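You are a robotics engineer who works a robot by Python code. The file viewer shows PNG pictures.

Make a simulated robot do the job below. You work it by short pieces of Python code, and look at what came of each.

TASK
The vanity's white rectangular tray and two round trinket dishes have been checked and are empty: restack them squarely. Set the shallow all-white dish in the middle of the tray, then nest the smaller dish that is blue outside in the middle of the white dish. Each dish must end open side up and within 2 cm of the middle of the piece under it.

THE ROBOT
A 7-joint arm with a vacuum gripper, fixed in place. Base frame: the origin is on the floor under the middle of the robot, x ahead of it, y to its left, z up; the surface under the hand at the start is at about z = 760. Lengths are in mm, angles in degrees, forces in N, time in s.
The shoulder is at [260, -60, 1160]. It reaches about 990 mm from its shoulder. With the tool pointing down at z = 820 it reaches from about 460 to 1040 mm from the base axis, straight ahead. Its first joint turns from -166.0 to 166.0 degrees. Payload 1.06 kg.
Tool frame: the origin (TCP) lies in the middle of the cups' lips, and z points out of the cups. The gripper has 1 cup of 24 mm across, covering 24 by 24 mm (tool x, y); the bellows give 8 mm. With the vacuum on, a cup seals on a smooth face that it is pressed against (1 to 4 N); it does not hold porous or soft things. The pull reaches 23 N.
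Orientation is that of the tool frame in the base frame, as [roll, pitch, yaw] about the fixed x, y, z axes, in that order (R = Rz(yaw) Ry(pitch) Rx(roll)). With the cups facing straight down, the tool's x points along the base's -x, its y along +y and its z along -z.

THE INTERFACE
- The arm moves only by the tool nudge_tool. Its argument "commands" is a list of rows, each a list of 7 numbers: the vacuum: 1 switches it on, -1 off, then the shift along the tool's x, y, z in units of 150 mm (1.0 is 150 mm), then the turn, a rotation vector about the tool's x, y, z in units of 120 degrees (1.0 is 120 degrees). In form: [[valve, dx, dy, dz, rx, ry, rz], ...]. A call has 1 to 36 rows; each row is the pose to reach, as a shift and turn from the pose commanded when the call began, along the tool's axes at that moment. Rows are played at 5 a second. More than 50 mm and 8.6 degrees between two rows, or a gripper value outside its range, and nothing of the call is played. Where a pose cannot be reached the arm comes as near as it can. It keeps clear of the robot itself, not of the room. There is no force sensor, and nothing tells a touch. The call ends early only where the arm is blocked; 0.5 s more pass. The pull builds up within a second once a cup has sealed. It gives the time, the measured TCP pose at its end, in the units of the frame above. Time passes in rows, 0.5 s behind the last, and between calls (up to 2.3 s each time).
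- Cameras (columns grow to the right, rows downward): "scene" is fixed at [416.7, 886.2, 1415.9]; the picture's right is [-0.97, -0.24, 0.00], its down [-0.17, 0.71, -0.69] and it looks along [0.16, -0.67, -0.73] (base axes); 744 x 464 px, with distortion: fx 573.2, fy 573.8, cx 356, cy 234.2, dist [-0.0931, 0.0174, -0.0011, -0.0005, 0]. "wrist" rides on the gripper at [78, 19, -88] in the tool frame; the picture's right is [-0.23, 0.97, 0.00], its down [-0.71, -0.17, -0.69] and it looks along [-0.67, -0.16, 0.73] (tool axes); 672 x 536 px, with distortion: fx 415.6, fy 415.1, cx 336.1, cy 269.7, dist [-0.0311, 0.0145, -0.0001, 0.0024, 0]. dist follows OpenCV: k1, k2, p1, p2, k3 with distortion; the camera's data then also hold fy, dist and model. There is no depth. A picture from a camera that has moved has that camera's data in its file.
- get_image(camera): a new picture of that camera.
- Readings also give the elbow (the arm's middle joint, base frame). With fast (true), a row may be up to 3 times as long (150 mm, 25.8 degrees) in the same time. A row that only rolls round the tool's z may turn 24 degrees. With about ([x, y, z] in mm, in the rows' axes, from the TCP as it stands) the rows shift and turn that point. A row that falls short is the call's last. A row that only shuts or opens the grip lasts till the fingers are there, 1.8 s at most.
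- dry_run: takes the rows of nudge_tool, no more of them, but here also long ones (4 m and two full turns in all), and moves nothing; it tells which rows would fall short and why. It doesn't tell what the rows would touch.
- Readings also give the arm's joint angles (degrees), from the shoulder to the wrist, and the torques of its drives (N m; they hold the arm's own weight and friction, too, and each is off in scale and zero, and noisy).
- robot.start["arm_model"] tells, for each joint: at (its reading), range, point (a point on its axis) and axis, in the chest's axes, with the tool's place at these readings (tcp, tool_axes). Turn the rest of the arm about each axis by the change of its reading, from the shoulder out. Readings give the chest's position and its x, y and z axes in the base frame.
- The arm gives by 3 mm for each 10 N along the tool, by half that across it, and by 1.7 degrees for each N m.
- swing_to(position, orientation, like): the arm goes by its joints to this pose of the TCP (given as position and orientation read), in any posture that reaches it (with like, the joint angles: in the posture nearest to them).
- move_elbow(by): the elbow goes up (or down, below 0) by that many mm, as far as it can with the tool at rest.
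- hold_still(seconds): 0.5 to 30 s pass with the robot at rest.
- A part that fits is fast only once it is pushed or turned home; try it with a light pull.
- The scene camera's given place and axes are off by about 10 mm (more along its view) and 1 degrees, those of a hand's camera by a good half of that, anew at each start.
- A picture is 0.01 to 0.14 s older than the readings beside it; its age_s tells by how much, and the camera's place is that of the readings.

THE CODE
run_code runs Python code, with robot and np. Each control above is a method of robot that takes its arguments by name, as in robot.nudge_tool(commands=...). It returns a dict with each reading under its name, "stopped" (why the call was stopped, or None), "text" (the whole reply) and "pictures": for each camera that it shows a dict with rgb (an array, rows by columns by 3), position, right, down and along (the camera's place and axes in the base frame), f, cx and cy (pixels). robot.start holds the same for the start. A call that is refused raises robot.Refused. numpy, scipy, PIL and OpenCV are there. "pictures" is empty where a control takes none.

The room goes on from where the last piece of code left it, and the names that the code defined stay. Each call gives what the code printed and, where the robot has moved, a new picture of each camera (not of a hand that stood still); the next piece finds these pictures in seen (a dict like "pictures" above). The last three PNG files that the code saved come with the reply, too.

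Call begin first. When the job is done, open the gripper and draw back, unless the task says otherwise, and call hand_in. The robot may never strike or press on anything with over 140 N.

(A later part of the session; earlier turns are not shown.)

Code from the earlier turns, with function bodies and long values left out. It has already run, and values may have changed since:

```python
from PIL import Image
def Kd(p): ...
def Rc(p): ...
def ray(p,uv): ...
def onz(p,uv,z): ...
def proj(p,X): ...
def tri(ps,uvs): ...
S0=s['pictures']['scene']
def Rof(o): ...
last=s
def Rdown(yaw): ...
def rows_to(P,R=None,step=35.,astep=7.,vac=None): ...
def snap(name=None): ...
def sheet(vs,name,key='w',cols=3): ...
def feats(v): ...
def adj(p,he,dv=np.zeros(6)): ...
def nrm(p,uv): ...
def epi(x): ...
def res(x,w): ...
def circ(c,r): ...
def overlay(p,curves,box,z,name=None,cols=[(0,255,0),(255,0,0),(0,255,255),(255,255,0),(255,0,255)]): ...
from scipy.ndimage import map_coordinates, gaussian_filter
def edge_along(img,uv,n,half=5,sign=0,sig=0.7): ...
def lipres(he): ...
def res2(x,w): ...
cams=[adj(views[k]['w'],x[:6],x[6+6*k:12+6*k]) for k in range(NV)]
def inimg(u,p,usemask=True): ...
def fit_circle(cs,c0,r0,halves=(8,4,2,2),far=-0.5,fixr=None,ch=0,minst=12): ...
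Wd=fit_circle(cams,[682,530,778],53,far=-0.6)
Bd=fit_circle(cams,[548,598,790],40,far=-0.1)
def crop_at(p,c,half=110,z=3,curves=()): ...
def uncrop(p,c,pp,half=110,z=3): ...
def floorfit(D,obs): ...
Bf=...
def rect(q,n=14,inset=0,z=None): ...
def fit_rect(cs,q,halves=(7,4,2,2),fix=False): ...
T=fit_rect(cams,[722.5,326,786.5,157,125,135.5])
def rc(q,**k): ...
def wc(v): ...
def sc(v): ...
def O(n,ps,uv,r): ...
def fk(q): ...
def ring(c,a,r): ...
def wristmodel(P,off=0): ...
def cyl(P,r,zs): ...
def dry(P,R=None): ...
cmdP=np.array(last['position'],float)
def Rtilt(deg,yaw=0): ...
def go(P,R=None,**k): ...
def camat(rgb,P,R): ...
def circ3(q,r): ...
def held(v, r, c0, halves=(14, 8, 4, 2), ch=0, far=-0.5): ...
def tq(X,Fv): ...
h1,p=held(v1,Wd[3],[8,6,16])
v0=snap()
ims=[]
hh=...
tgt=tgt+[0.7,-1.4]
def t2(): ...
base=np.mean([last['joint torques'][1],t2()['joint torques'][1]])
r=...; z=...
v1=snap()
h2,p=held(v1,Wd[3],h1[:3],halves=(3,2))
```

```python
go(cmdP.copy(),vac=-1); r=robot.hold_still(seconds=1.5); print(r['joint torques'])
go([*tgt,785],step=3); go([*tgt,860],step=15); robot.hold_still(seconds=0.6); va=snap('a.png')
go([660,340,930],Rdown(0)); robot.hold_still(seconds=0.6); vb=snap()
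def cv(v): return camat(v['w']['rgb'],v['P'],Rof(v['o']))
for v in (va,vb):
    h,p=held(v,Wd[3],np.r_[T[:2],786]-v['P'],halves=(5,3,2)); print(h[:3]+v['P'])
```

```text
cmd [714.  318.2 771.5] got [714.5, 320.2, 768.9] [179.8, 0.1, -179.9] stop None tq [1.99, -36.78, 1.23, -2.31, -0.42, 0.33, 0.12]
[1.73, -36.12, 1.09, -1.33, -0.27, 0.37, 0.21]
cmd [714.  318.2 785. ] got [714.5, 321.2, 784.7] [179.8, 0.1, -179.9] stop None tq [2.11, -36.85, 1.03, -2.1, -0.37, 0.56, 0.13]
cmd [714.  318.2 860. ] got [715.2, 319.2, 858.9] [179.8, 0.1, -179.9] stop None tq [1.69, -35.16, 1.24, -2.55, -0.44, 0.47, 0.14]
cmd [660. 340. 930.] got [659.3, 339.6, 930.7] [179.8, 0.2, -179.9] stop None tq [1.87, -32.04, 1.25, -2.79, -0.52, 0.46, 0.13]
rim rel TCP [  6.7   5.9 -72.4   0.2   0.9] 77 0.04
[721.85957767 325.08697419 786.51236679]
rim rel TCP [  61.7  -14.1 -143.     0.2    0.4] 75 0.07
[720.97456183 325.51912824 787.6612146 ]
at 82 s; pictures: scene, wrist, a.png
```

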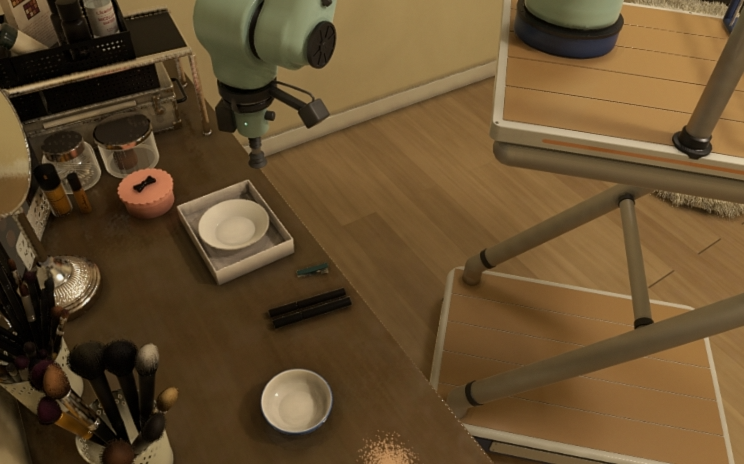

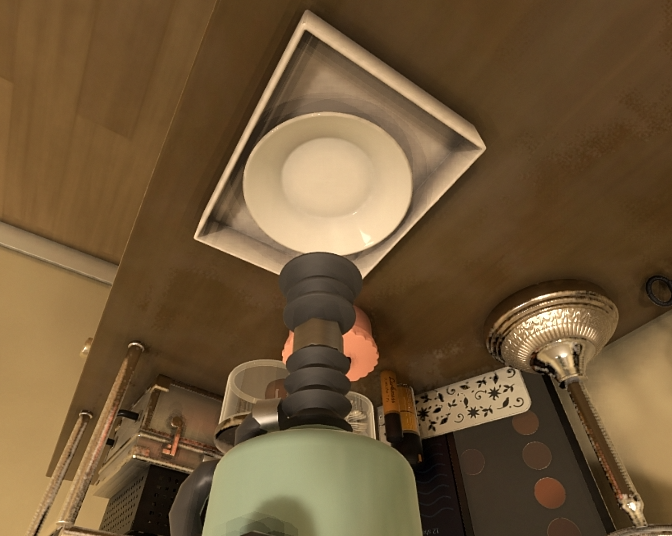

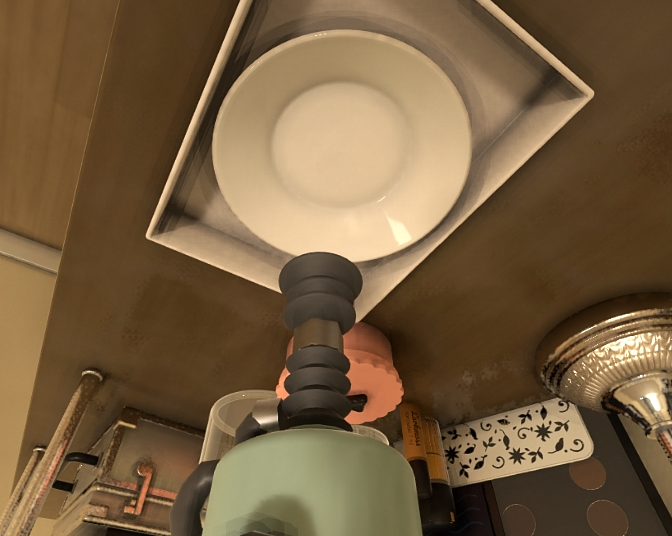

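```python
WD=np.array([721.5,325.3,787])
go([560,540,930]); go([Bd[0],Bd[1],860],step=20); robot.hold_still(seconds=0.6); va=snap('a.png')
h,p=held(va,Bd[3],Bd[:3]-va['P'],halves=(6,3,2),far=-2); print(h[:3]+va['P'])
go([Bd[0],Bd[1],805],step=12); robot.hold_still(seconds=1.0); vb=snap()
h,p=held(vb,Bd[3],Bd[:3]-vb['P'],halves=(6,3,2),far=-2); print(h[:3]+vb['P'],last['elbow'])
overlay(cv(vb),[circ(Bd,Bd[3]),circ([*Bd[:2],Bf[0]],Bf[1]),circ([*vb['P'][:2],Bf[0]],12)],(0,0,672,536),2,'b.png');
```

```text
cmd [560. 540. 930.] got [560.6, 540.2, 931.1] [179.8, 0.1, -179.9] stop None tq [2.2, -37.72, 1.52, -3.19, -0.62, 0.5, 0.11]
cmd [541.7 586.3 860. ] got [541.4, 586.2, 859.4] [179.9, 0.1, -179.9] stop None tq [2.58, -41.29, 1.56, -3.58, -0.79, 0.38, 0.23]
rim rel TCP [  0.9  -1.  -72.8  -0.2  -1.3] 90 0.04
[542.26823664 585.15542029 786.62553752]
cmd [541.7 586.3 805. ] got [542.2, 585.8, 804.8] [179.9, 0.1, -179.9] stop None tq [2.43, -40.63, 0.69, -3.35, -0.73, 0.32, 0.16]
rim rel TCP [  0.4  -0.  -16.6  -0.2  -0.7] 77 0.05
[542.60009052 585.78736691 788.16705237] [442.8, 302.5, 1238.0]
at 89 s; pictures: scene, wrist, a.png, b.png
```

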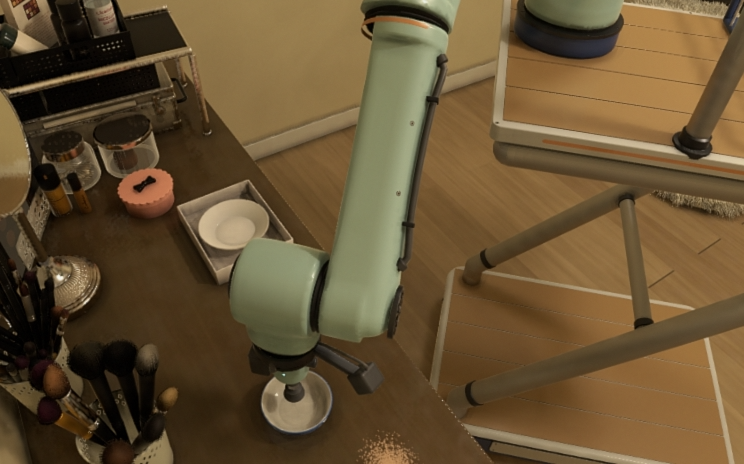

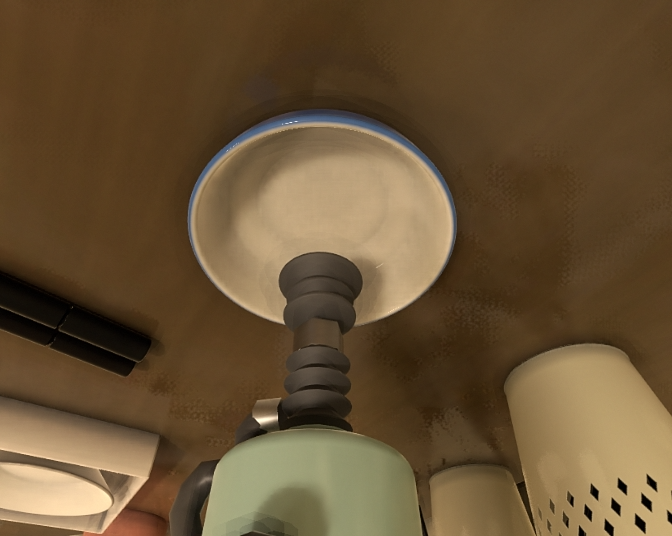

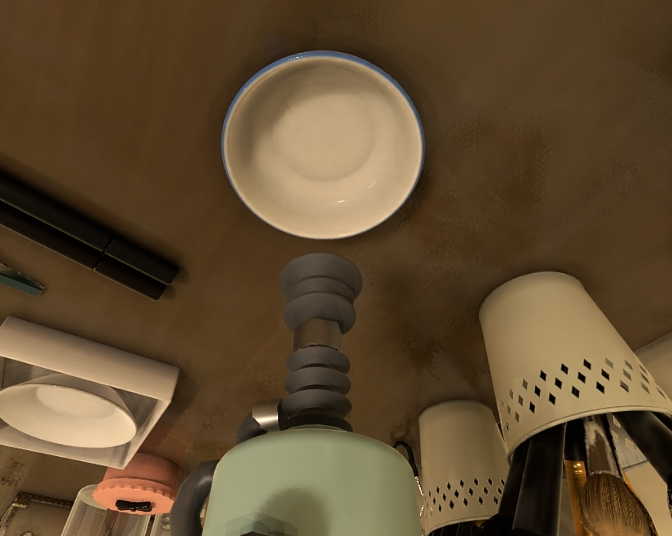

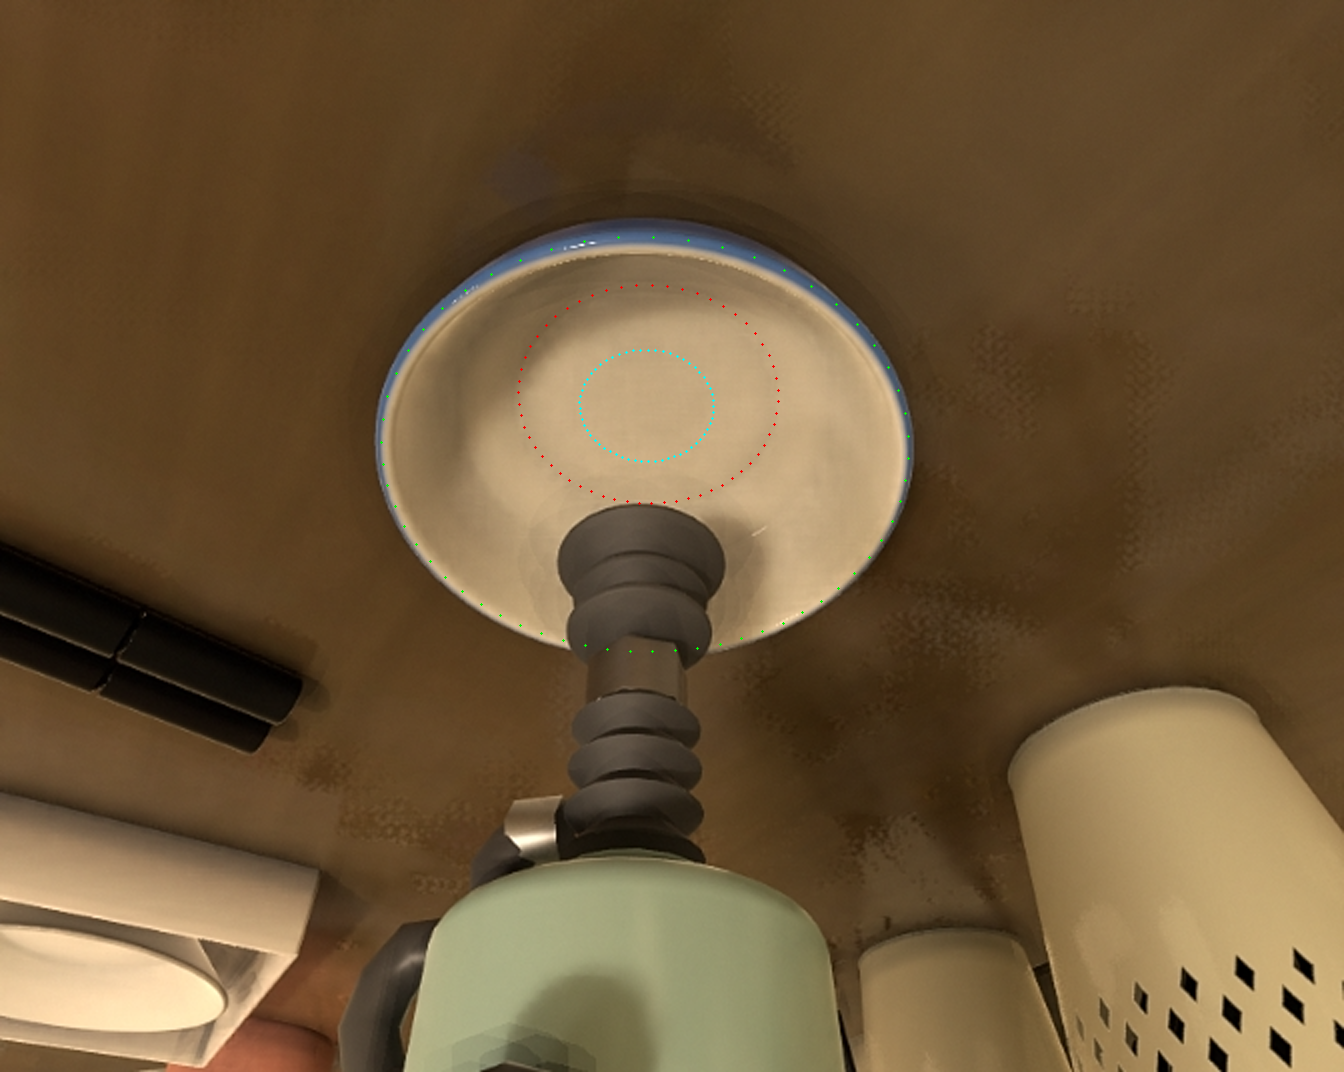

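```python
g=np.array([542.0,586.2])
go([*g,772],step=7); base=last['joint torques'][1]
z=772; sealed=False
while z>760.5:
    z-=1.5; r=go([*g,z],step=1,vac=1)
    if r['joint torques'][1]-base>4: sealed=True; break
print(z,sealed); r=robot.hold_still(seconds=1.0); print(r['joint torques'],r['position']); zpick=z
snap('a.png')
if sealed:
    go([*g,z+8],step=3); go([*g,800],step=8); robot.hold_still(seconds=0.6)
vb=snap(); hb,p=held(vb,Bd[3],[0,0,22],halves=(10,5,3,2),far=-2)
overlay(p,[circ3(hb,Bd[3])],(0,0,672,536),2,'b.png');
```

```text
cmd [542.  586.2 772. ] got [541.8, 587.0, 773.1] [179.9, 0.1, -179.9] stop None tq [2.55, -42.03, 1.44, -3.73, -0.73, 0.35, 0.18]
cmd [542.  586.2 770.5] got [541.8, 587.6, 771.0] [179.9, 0.0, -179.9] stop None tq [1.79, -20.02, 0.06, 2.25, 0.46, 0.39, 0.17]
770.5 True
[2.32, -20.82, 0.35, 1.66, 0.44, 0.37, 0.21] [541.7, 587.6, 770.9]
cmd [542.  586.2 778.5] got [542.8, 586.3, 778.5] [179.9, 0.0, -179.9] stop None tq [2.36, -19.63, 1.11, 1.96, 0.38, 0.46, 0.12]
cmd [542.  586.2 800. ] got [542.8, 586.9, 799.9] [179.9, 0.0, -179.9] stop None tq [2.09, -20.74, 0.58, 2.61, 0.5, 0.32, 0.16]
rim rel TCP [ 0.9 -1.1 19.3 -0.1 -0.3] 74 0.05
at 96 s; pictures: scene, wrist, a.png, b.png
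```

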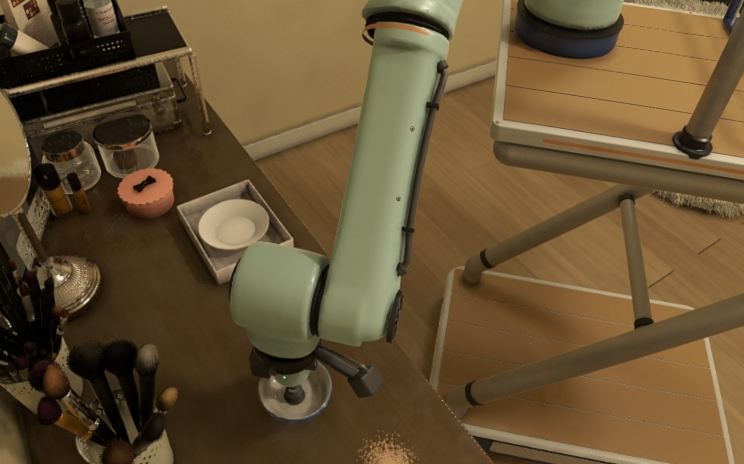

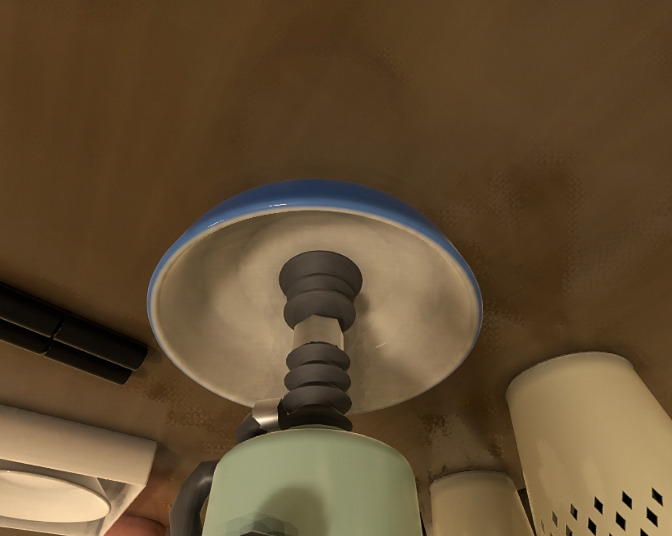

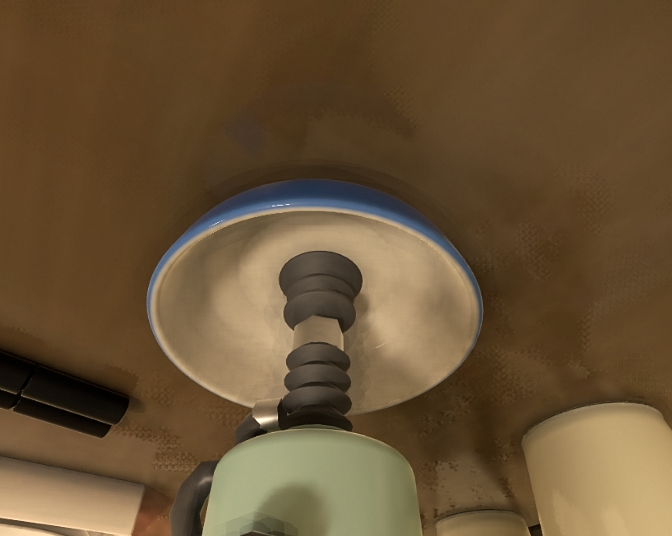

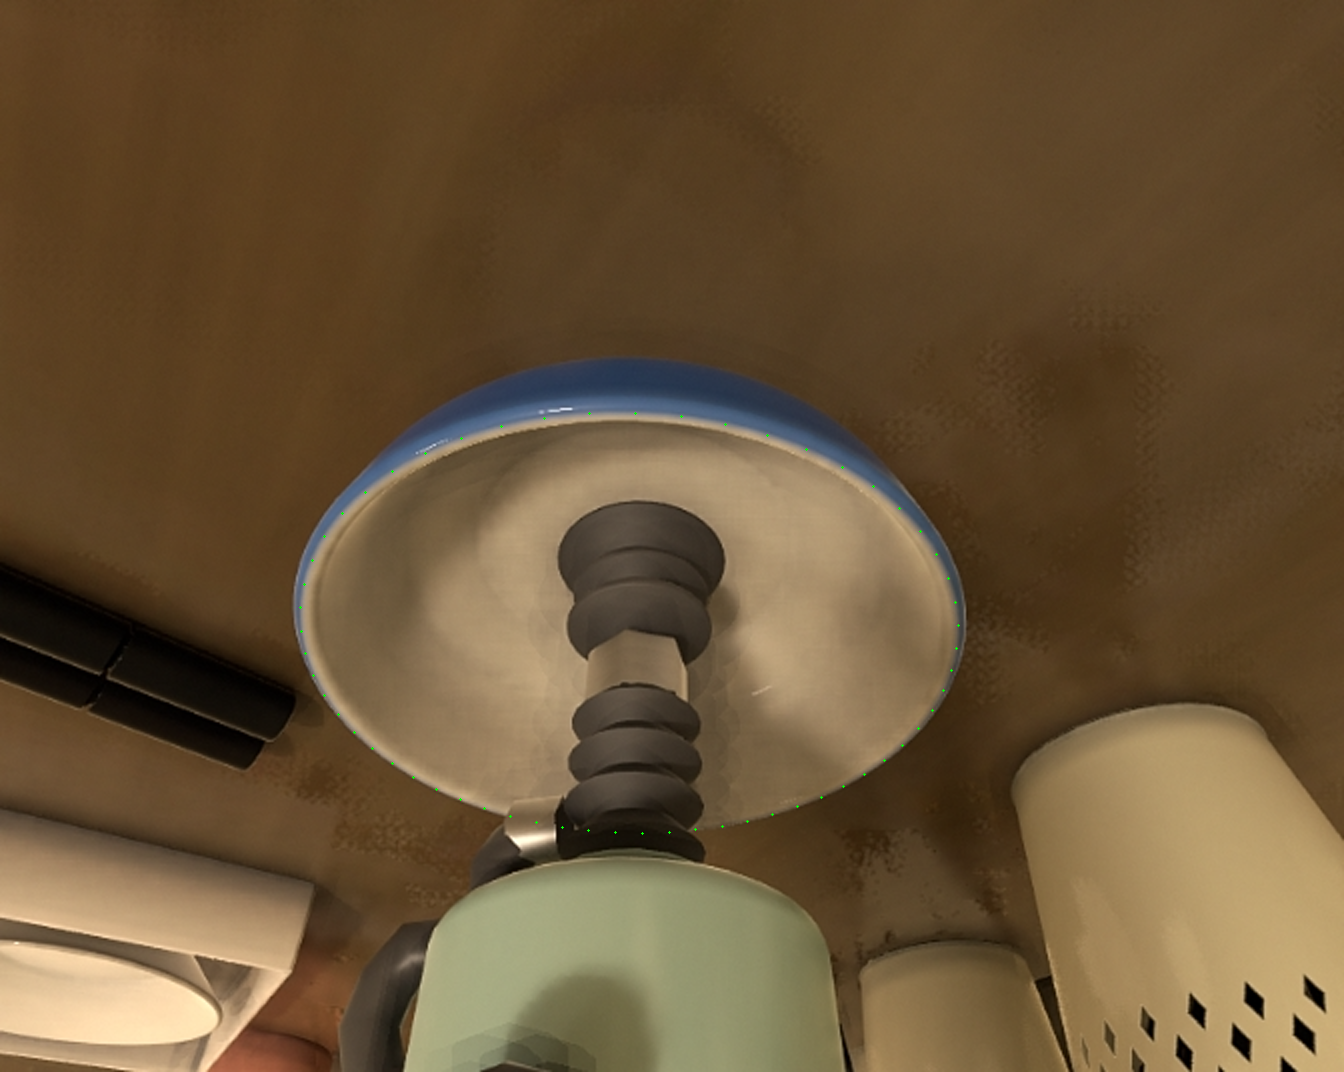

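```python
go([*g,850],step=15)
tg=WD[:2]-hb[:2]
go([*tg,860],step=22); robot.hold_still(seconds=0.6); va=snap()
go([*tg,815],step=10); robot.hold_still(seconds=0.6); vb=snap()
hb2,p=held(vb,Bd[3],hb[:3],halves=(3,2),far=-2); print(last['elbow'])
for v,n in ((va,'a.png'),(vb,'b.png')):
    overlay(cv(v),[circ(WD,Wd[3]),rc(T,n=30)],(0,0,672,536),2,n)
```

```text
cmd [542.  586.2 850. ] got [541.8, 588.8, 849.7] [179.9, 0.1, -179.9] stop None tq [2.31, -18.3, 0.24, 1.99, 0.56, 0.43, 0.04]
cmd [720.6 326.4 860. ] got [720.3, 326.7, 859.2] [179.9, 0.0, -179.9] stop None tq [2.17, -17.5, 0.39, 2.16, 0.25, 0.51, 0.21]
cmd [720.6 326.4 815. ] got [720.9, 325.6, 813.3] [179.9, 0.1, -179.9] stop None tq [2.72, -17.31, 0.39, 2.5, 0.25, 0.25, 0.17]
rim rel TCP [ 0.9 -1.2 19.  -0.1 -0.4] 74 0.05
[563.2, 172.7, 1323.5]
at 103 s; pictures: scene, wrist, a.png, b.png
```

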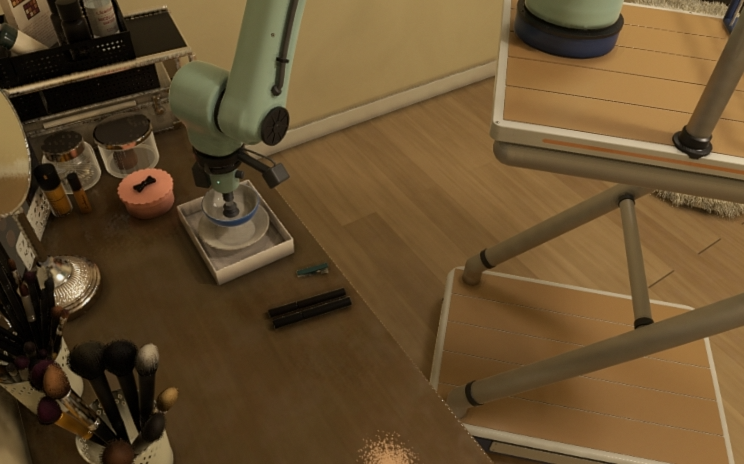

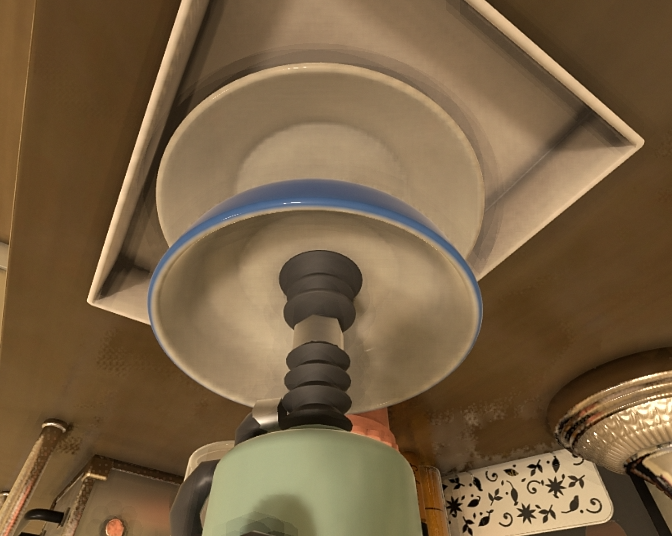

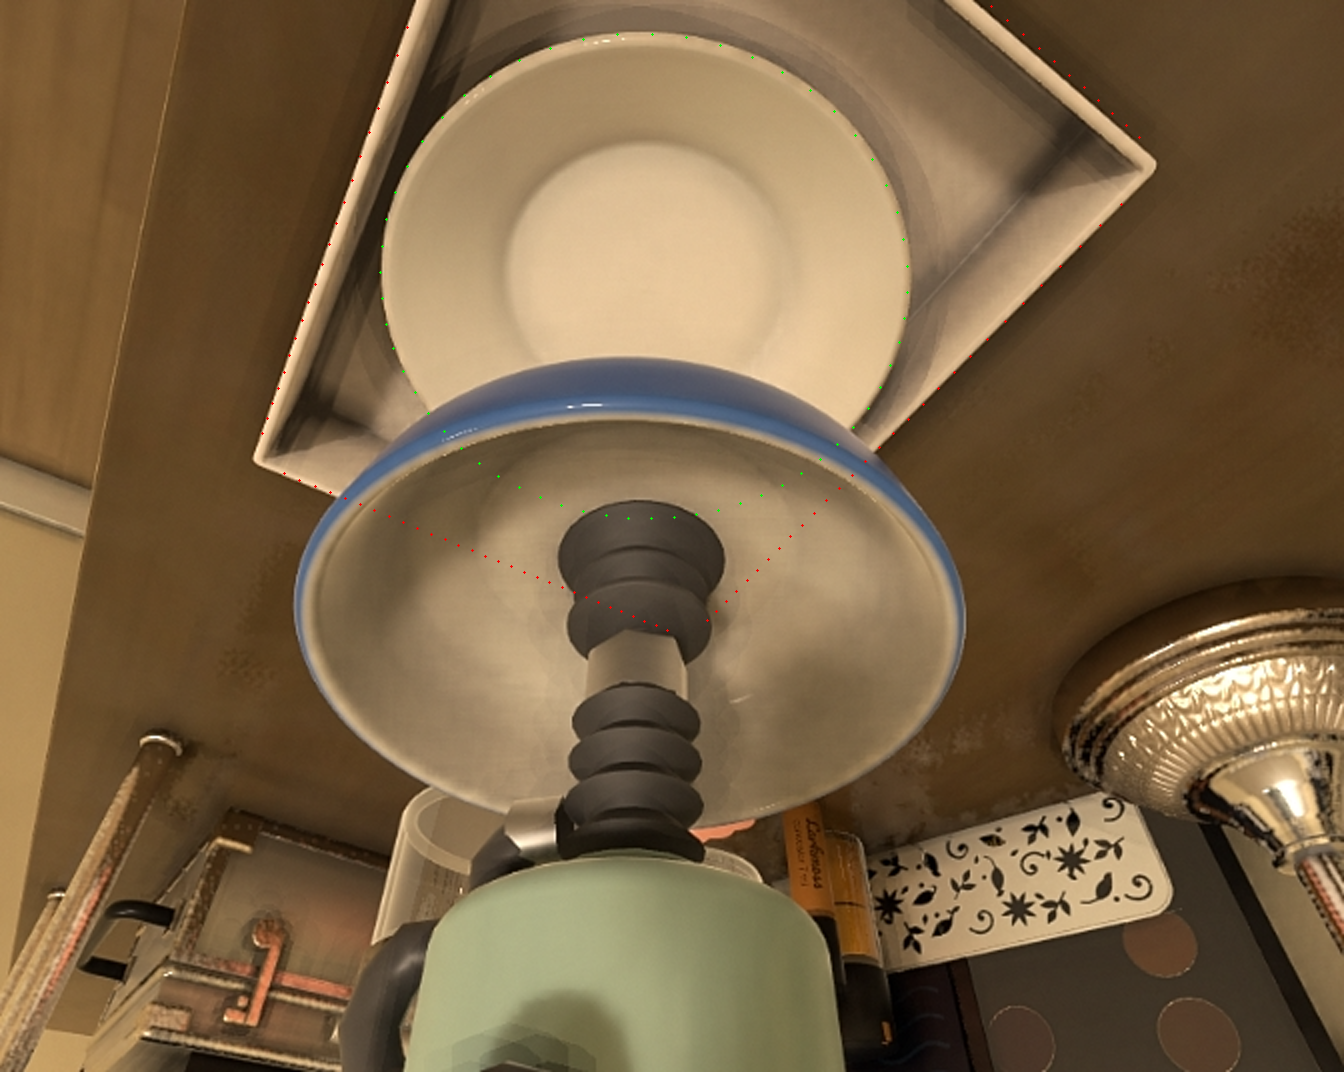

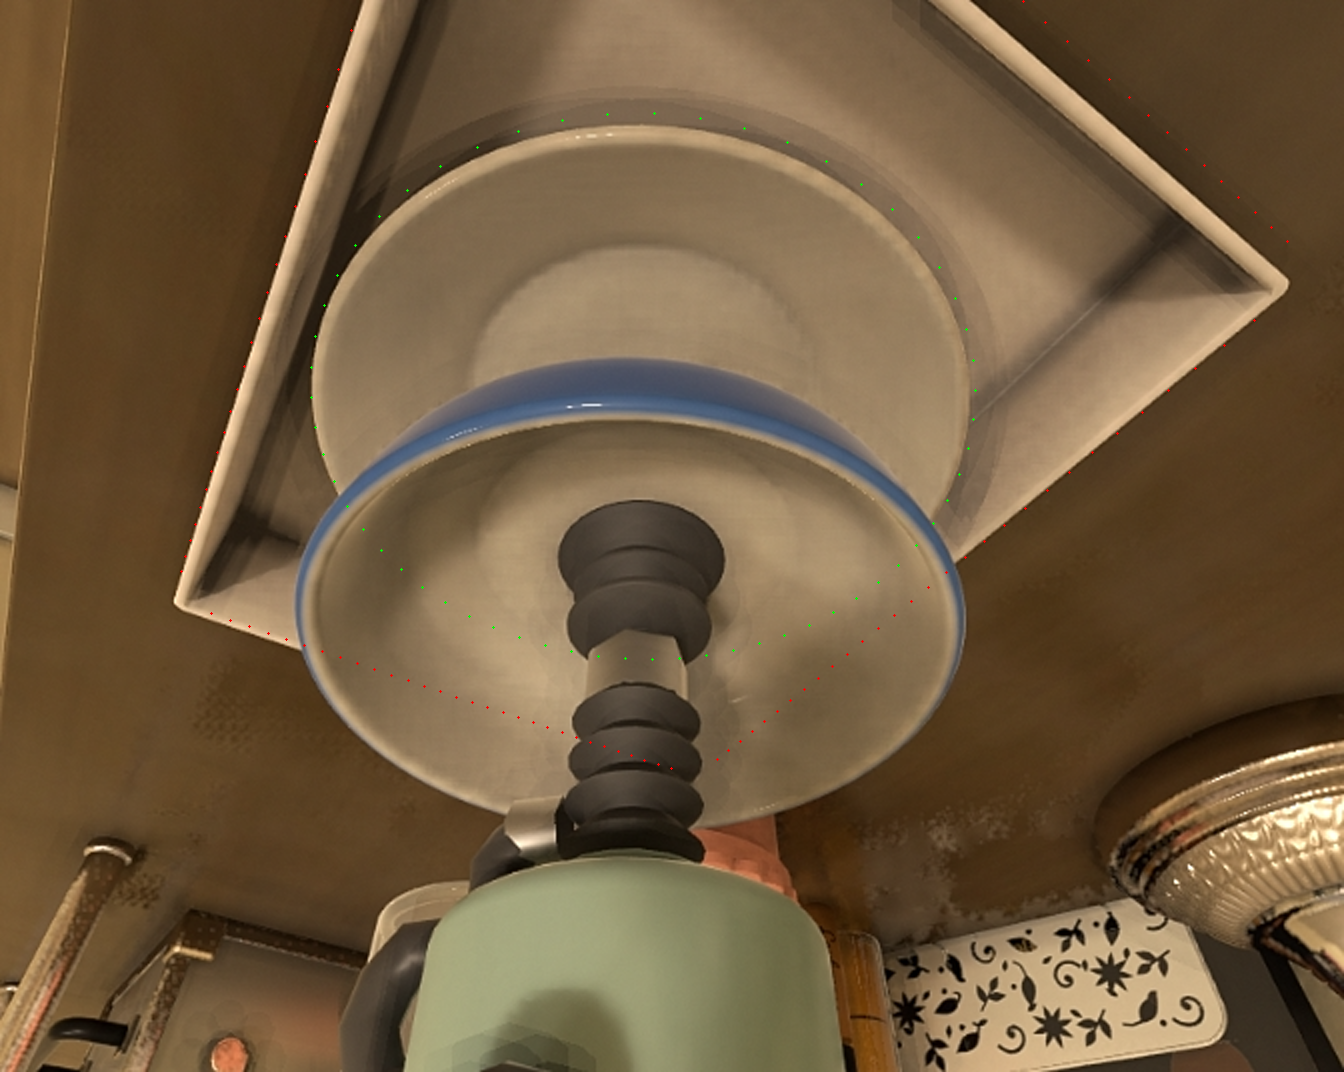

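```python
tg=tg+[0.8,-0.6]
go([*tg,796],step=6); go([*tg,788],step=3)
base=np.mean([last['joint torques'][1],t2()['joint torques'][1]]); print('base',base)
z=788
while z>776:
    z-=1.25; r=go([*tg,z],step=1)
    if r['joint torques'][1]-base>2.0: print('touch',z); break
print(t2()['joint torques'])
v1=snap(); h2,p=held(v1,Bd[3],hb[:3],halves=(3,2),far=-2)
overlay(sc(v1),[],(140,130,340,310),5,'c.png');
```

```text
cmd [721.4 325.8 796. ] got [721.4, 326.5, 794.9] [179.9, 0.0, -179.9] stop None tq [1.61, -19.78, 0.08, 1.82, 0.23, 0.35, 0.23]
cmd [721.4 325.8 788. ] got [721.8, 327.0, 786.0] [179.9, 0.0, -179.9] stop None tq [1.87, -18.42, 0.02, 2.05, 0.21, 0.45, 0.13]
base -18.645000000000003
cmd [721.4 325.8 786.8] got [721.4, 326.4, 786.5] [179.9, 0.0, -179.9] stop None tq [2.12, -18.9, 0.17, 2.13, 0.13, 0.37, 0.23]
cmd [721.4 325.8 785.5] got [721.1, 326.4, 786.4] [179.9, 0.0, -179.9] stop None tq [1.52, -18.77, 0.18, 2.28, 0.26, 0.44, 0.19]
cmd [721.4 325.8 784.2] got [722.6, 327.1, 784.5] [179.9, 0.0, -179.9] stop None tq [1.8, -18.29, 0.3, 1.83, 0.28, 0.41, 0.27]
cmd [721.4 325.8 783. ] got [721.1, 326.5, 782.5] [179.9, 0.0, -179.9] stop None tq [2.15, -18.77, 0.23, 2.61, 0.15, 0.36, 0.28]
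cmd [721.4 325.8 781.8] got [722.2, 327.6, 781.2] [179.9, 0.0, -179.9] stop None tq [2.04, -19.13, 0.4, 1.87, 0.19, 0.4, 0.17]
cmd [721.4 325.8 780.5] got [722.0, 327.6, 780.8] [179.9, 0.1, -179.9] stop None tq [1.54, -15.23, 0.54, 2.78, 0.42, 0.28, 0.17]
touch 780.5
[2.02, -16.79, -0.07, 2.38, 0.33, 0.37, 0.12]
rim rel TCP [ 0.9 -1.1 19.  -0.   0. ] 74 0.05
at 110 s; pictures: scene, wrist, c.png
```

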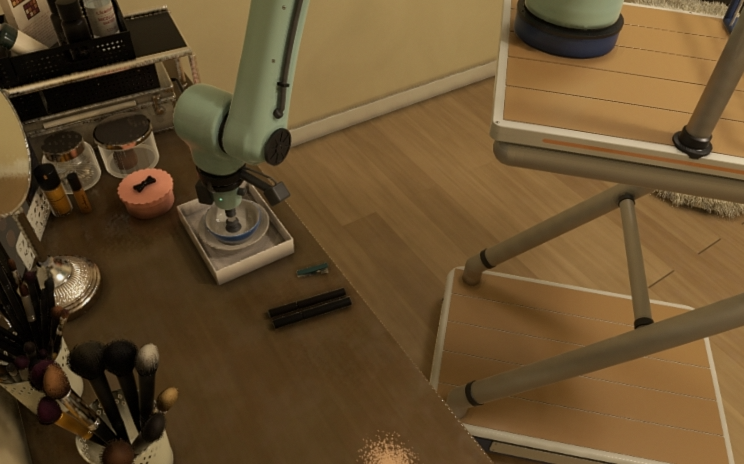

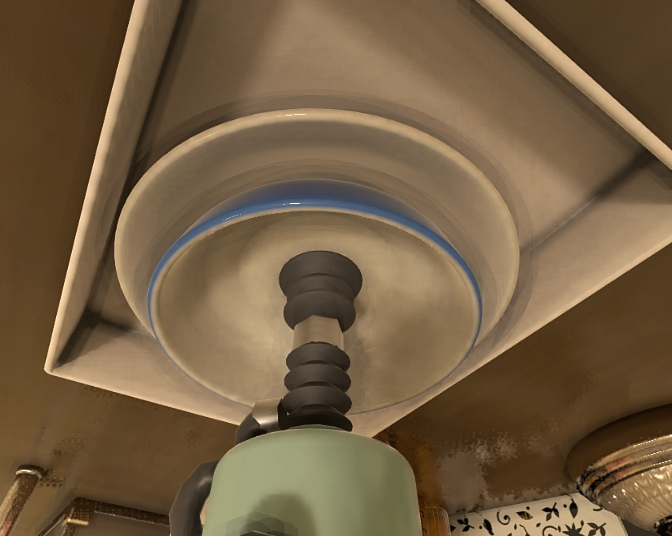

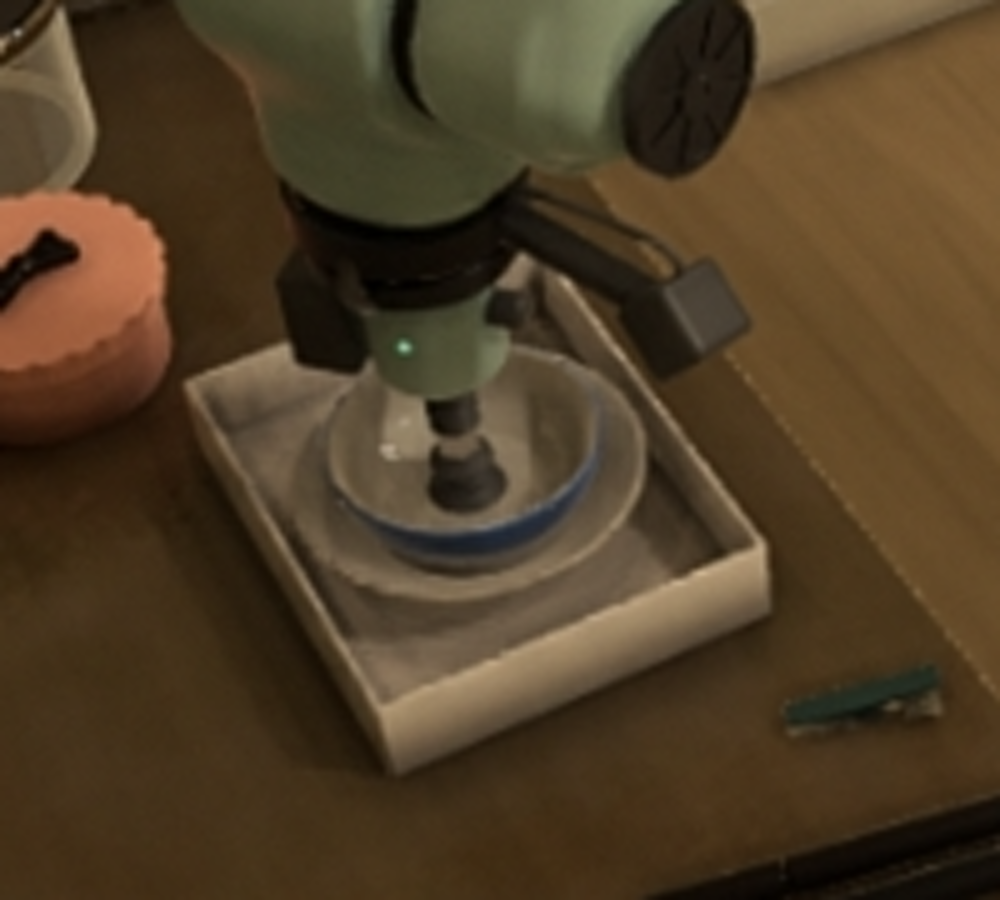

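```python
go(cmdP.copy(),vac=-1); r=robot.hold_still(seconds=1.5); print(r['joint torques'])
go([*tg,795],step=3); go([*tg,870],step=15); robot.hold_still(seconds=0.6); va=snap()
go([660,340,930]); robot.hold_still(seconds=0.6); vb=snap()
go([640,280,1005]); robot.hold_still(seconds=3); vc=snap()
for v in (va,vb,vc):
    hw,p=held(v,Wd[3],WD-v['P'],halves=(3,2,1.5)); hbb,p=held(v,Bd[3],np.r_[WD[:2],800]-v['P'],halves=(4,2,1.5),far=-2)
    print('white',np.round(hw[:3]+v['P'],1),'blue',np.round(hbb[:3]+v['P'],1))
    if v is vb: overlay(cv(v),[circ3(hw,Wd[3])+v['P'],circ3(hbb,Bd[3])+v['P'],rc(T)],(150,0,550,330),3,'a.png')
T2=fit_rect([cv(v) for v in (va,vb,vc)]+[cams[5],cams[6]],T,halves=(3,2))
d=np.abs(gaussian_filter(vc['s']['rgb'].astype(float),(1,1,0))-gaussian_filter(S0['rgb'].astype(float),(1,1,0))).max(2)
Image.fromarray(np.vstack([np.hstack([S0['rgb'],vc['s']['rgb']]),np.hstack([np.repeat(np.clip(d*5,0,255).astype(np.uint8)[...,None],3,2)]*2)])).save('b.png')
```

```text
cmd [721.4 325.8 780.5] got [720.3, 326.9, 779.4] [179.9, 0.0, -179.9] stop None tq [2.13, -37.18, 0.97, -1.79, -0.49, 0.29, 0.2]
[2.02, -37.02, 0.99, -2.15, -0.46, 0.28, 0.19]
cmd [721.4 325.8 795. ] got [721.4, 327.5, 794.4] [179.9, 0.0, -179.9] stop None tq [1.54, -36.18, 1.41, -1.53, -0.4, 0.53, 0.18]
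cmd [721.4 325.8 870. ] got [721.9, 328.3, 869.4] [179.9, 0.0, -179.9] stop None tq [2.65, -34.89, 2.11, -3.28, -0.52, 0.53, 0.22]
cmd [660. 340. 930.] got [661.3, 341.8, 928.7] [179.9, 0.1, -179.9] stop None tq [2.69, -31.86, 1.47, -2.75, -0.47, 0.51, 0.13]
cmd [ 640.  280. 1005.] got [640.5, 281.8, 1003.6] [179.9, 0.1, -179.9] stop None tq [1.43, -26.75, 0.87, -3.48, -0.52, 0.54, 0.18]
rim rel TCP [ -0.4  -1.2 -81.4   0.2   2.6] 78 0.14
rim rel TCP [  0.3  -1.7 -69.7   0.1  -1. ] 90 0.04
white [721.5 327.1 788. ] blue [722.2 326.6 799.7]
rim rel TCP [  60.2  -15.4 -141.4   -0.2    0.2] 68 0.06
rim rel TCP [  61.9  -16.  -130.7    0.3   -1. ] 73 0.01
white [721.5 326.4 787.3] blue [723.2 325.8 798. ]
rim rel TCP [  79.2   45.4 -215.6    0.5    4. ] 89 0.28
rim rel TCP [  82.3   45.8 -206.1   -0.4   -1.4] 90 0.01
white [719.7 327.2 788. ] blue [722.8 327.6 797.5]
rect [721.1 326.5 790.6 157.5 122.  135. ] 115 0.15663476908315488 [15, 30, 9, 61]
at 121 s; pictures: scene, wrist, a.png, b.png
```

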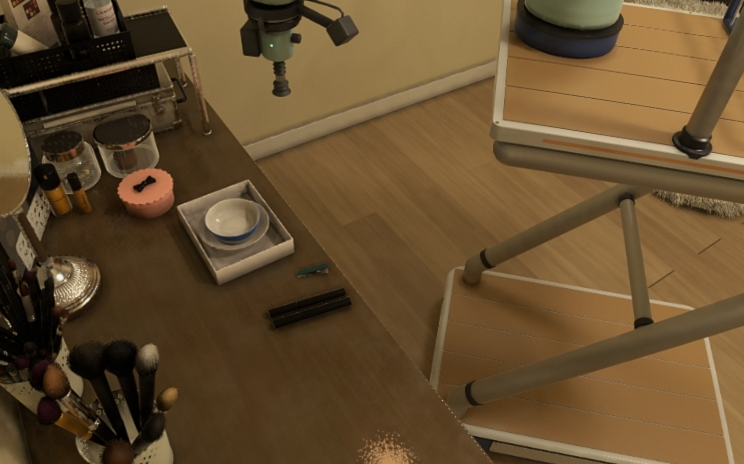

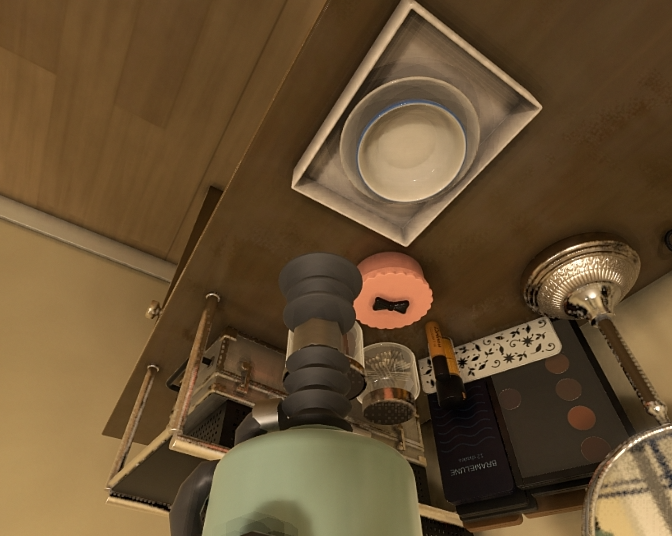

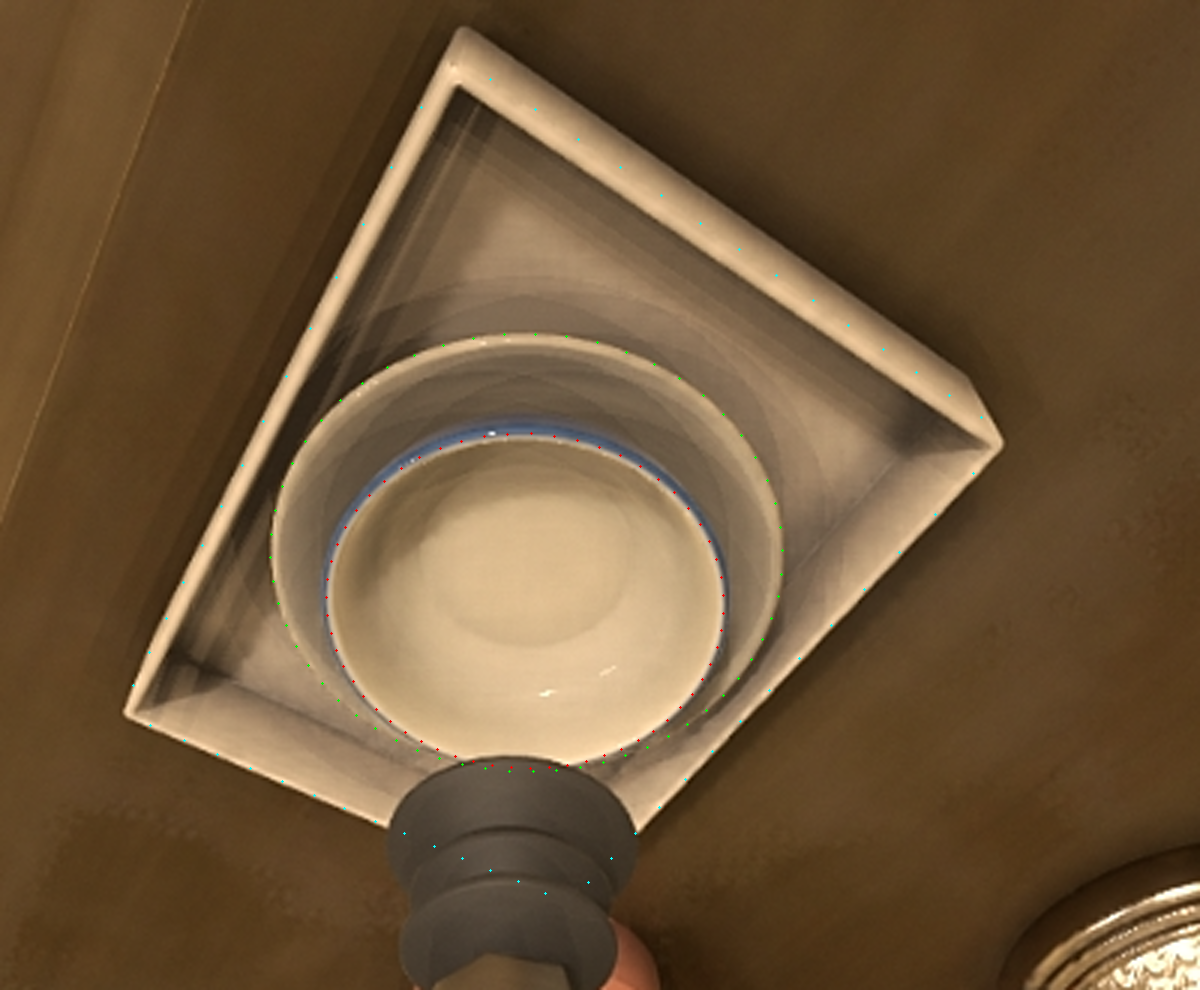

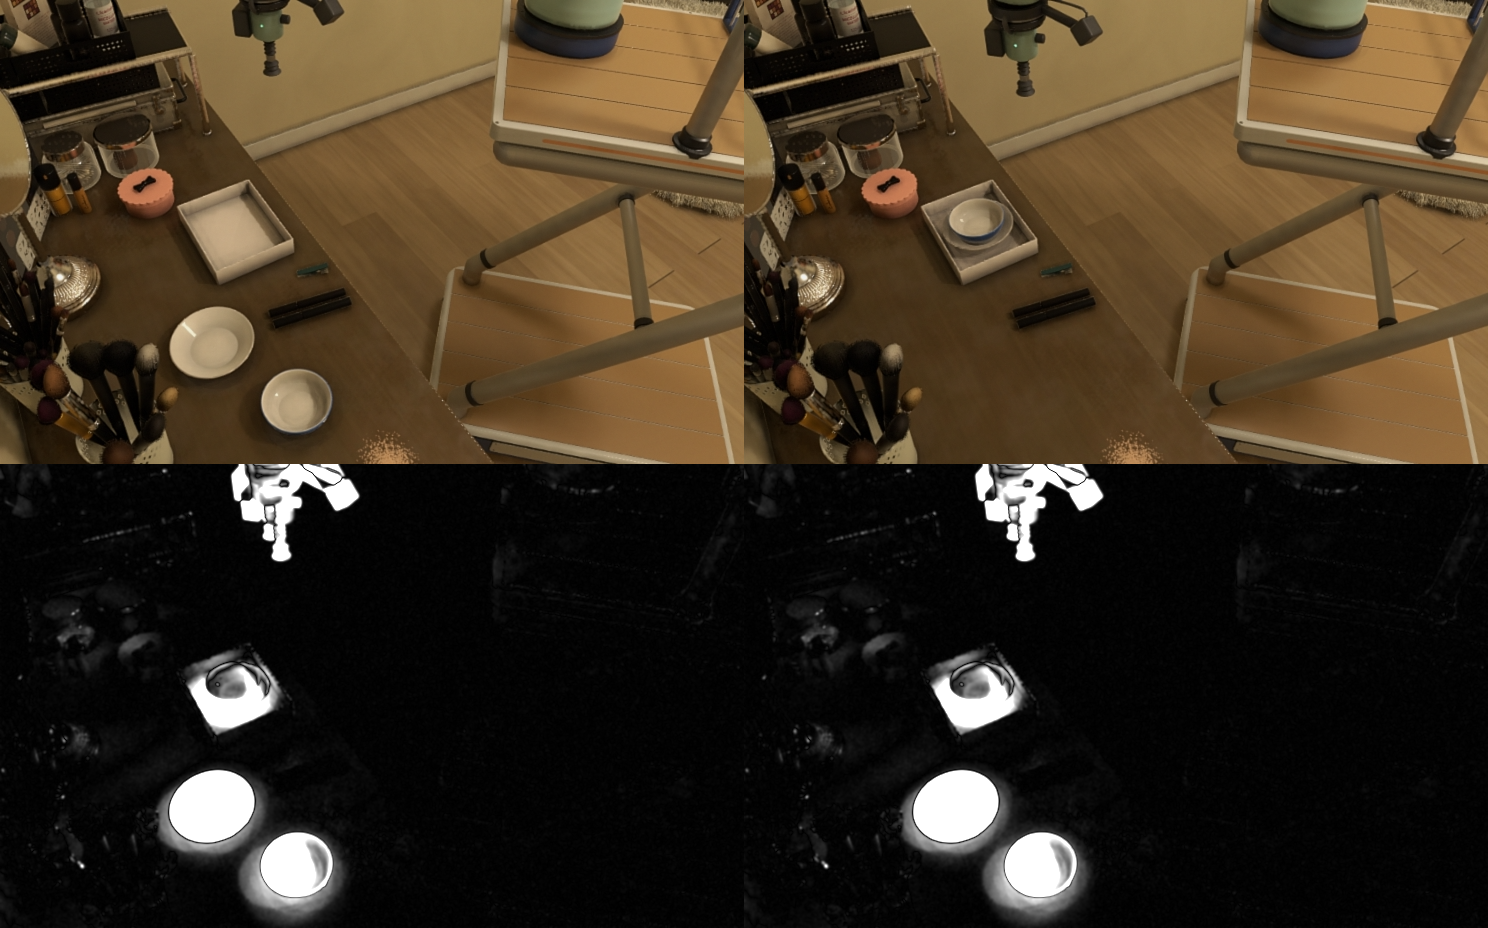

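Request:
hand_in()

```text
Handed in.
```

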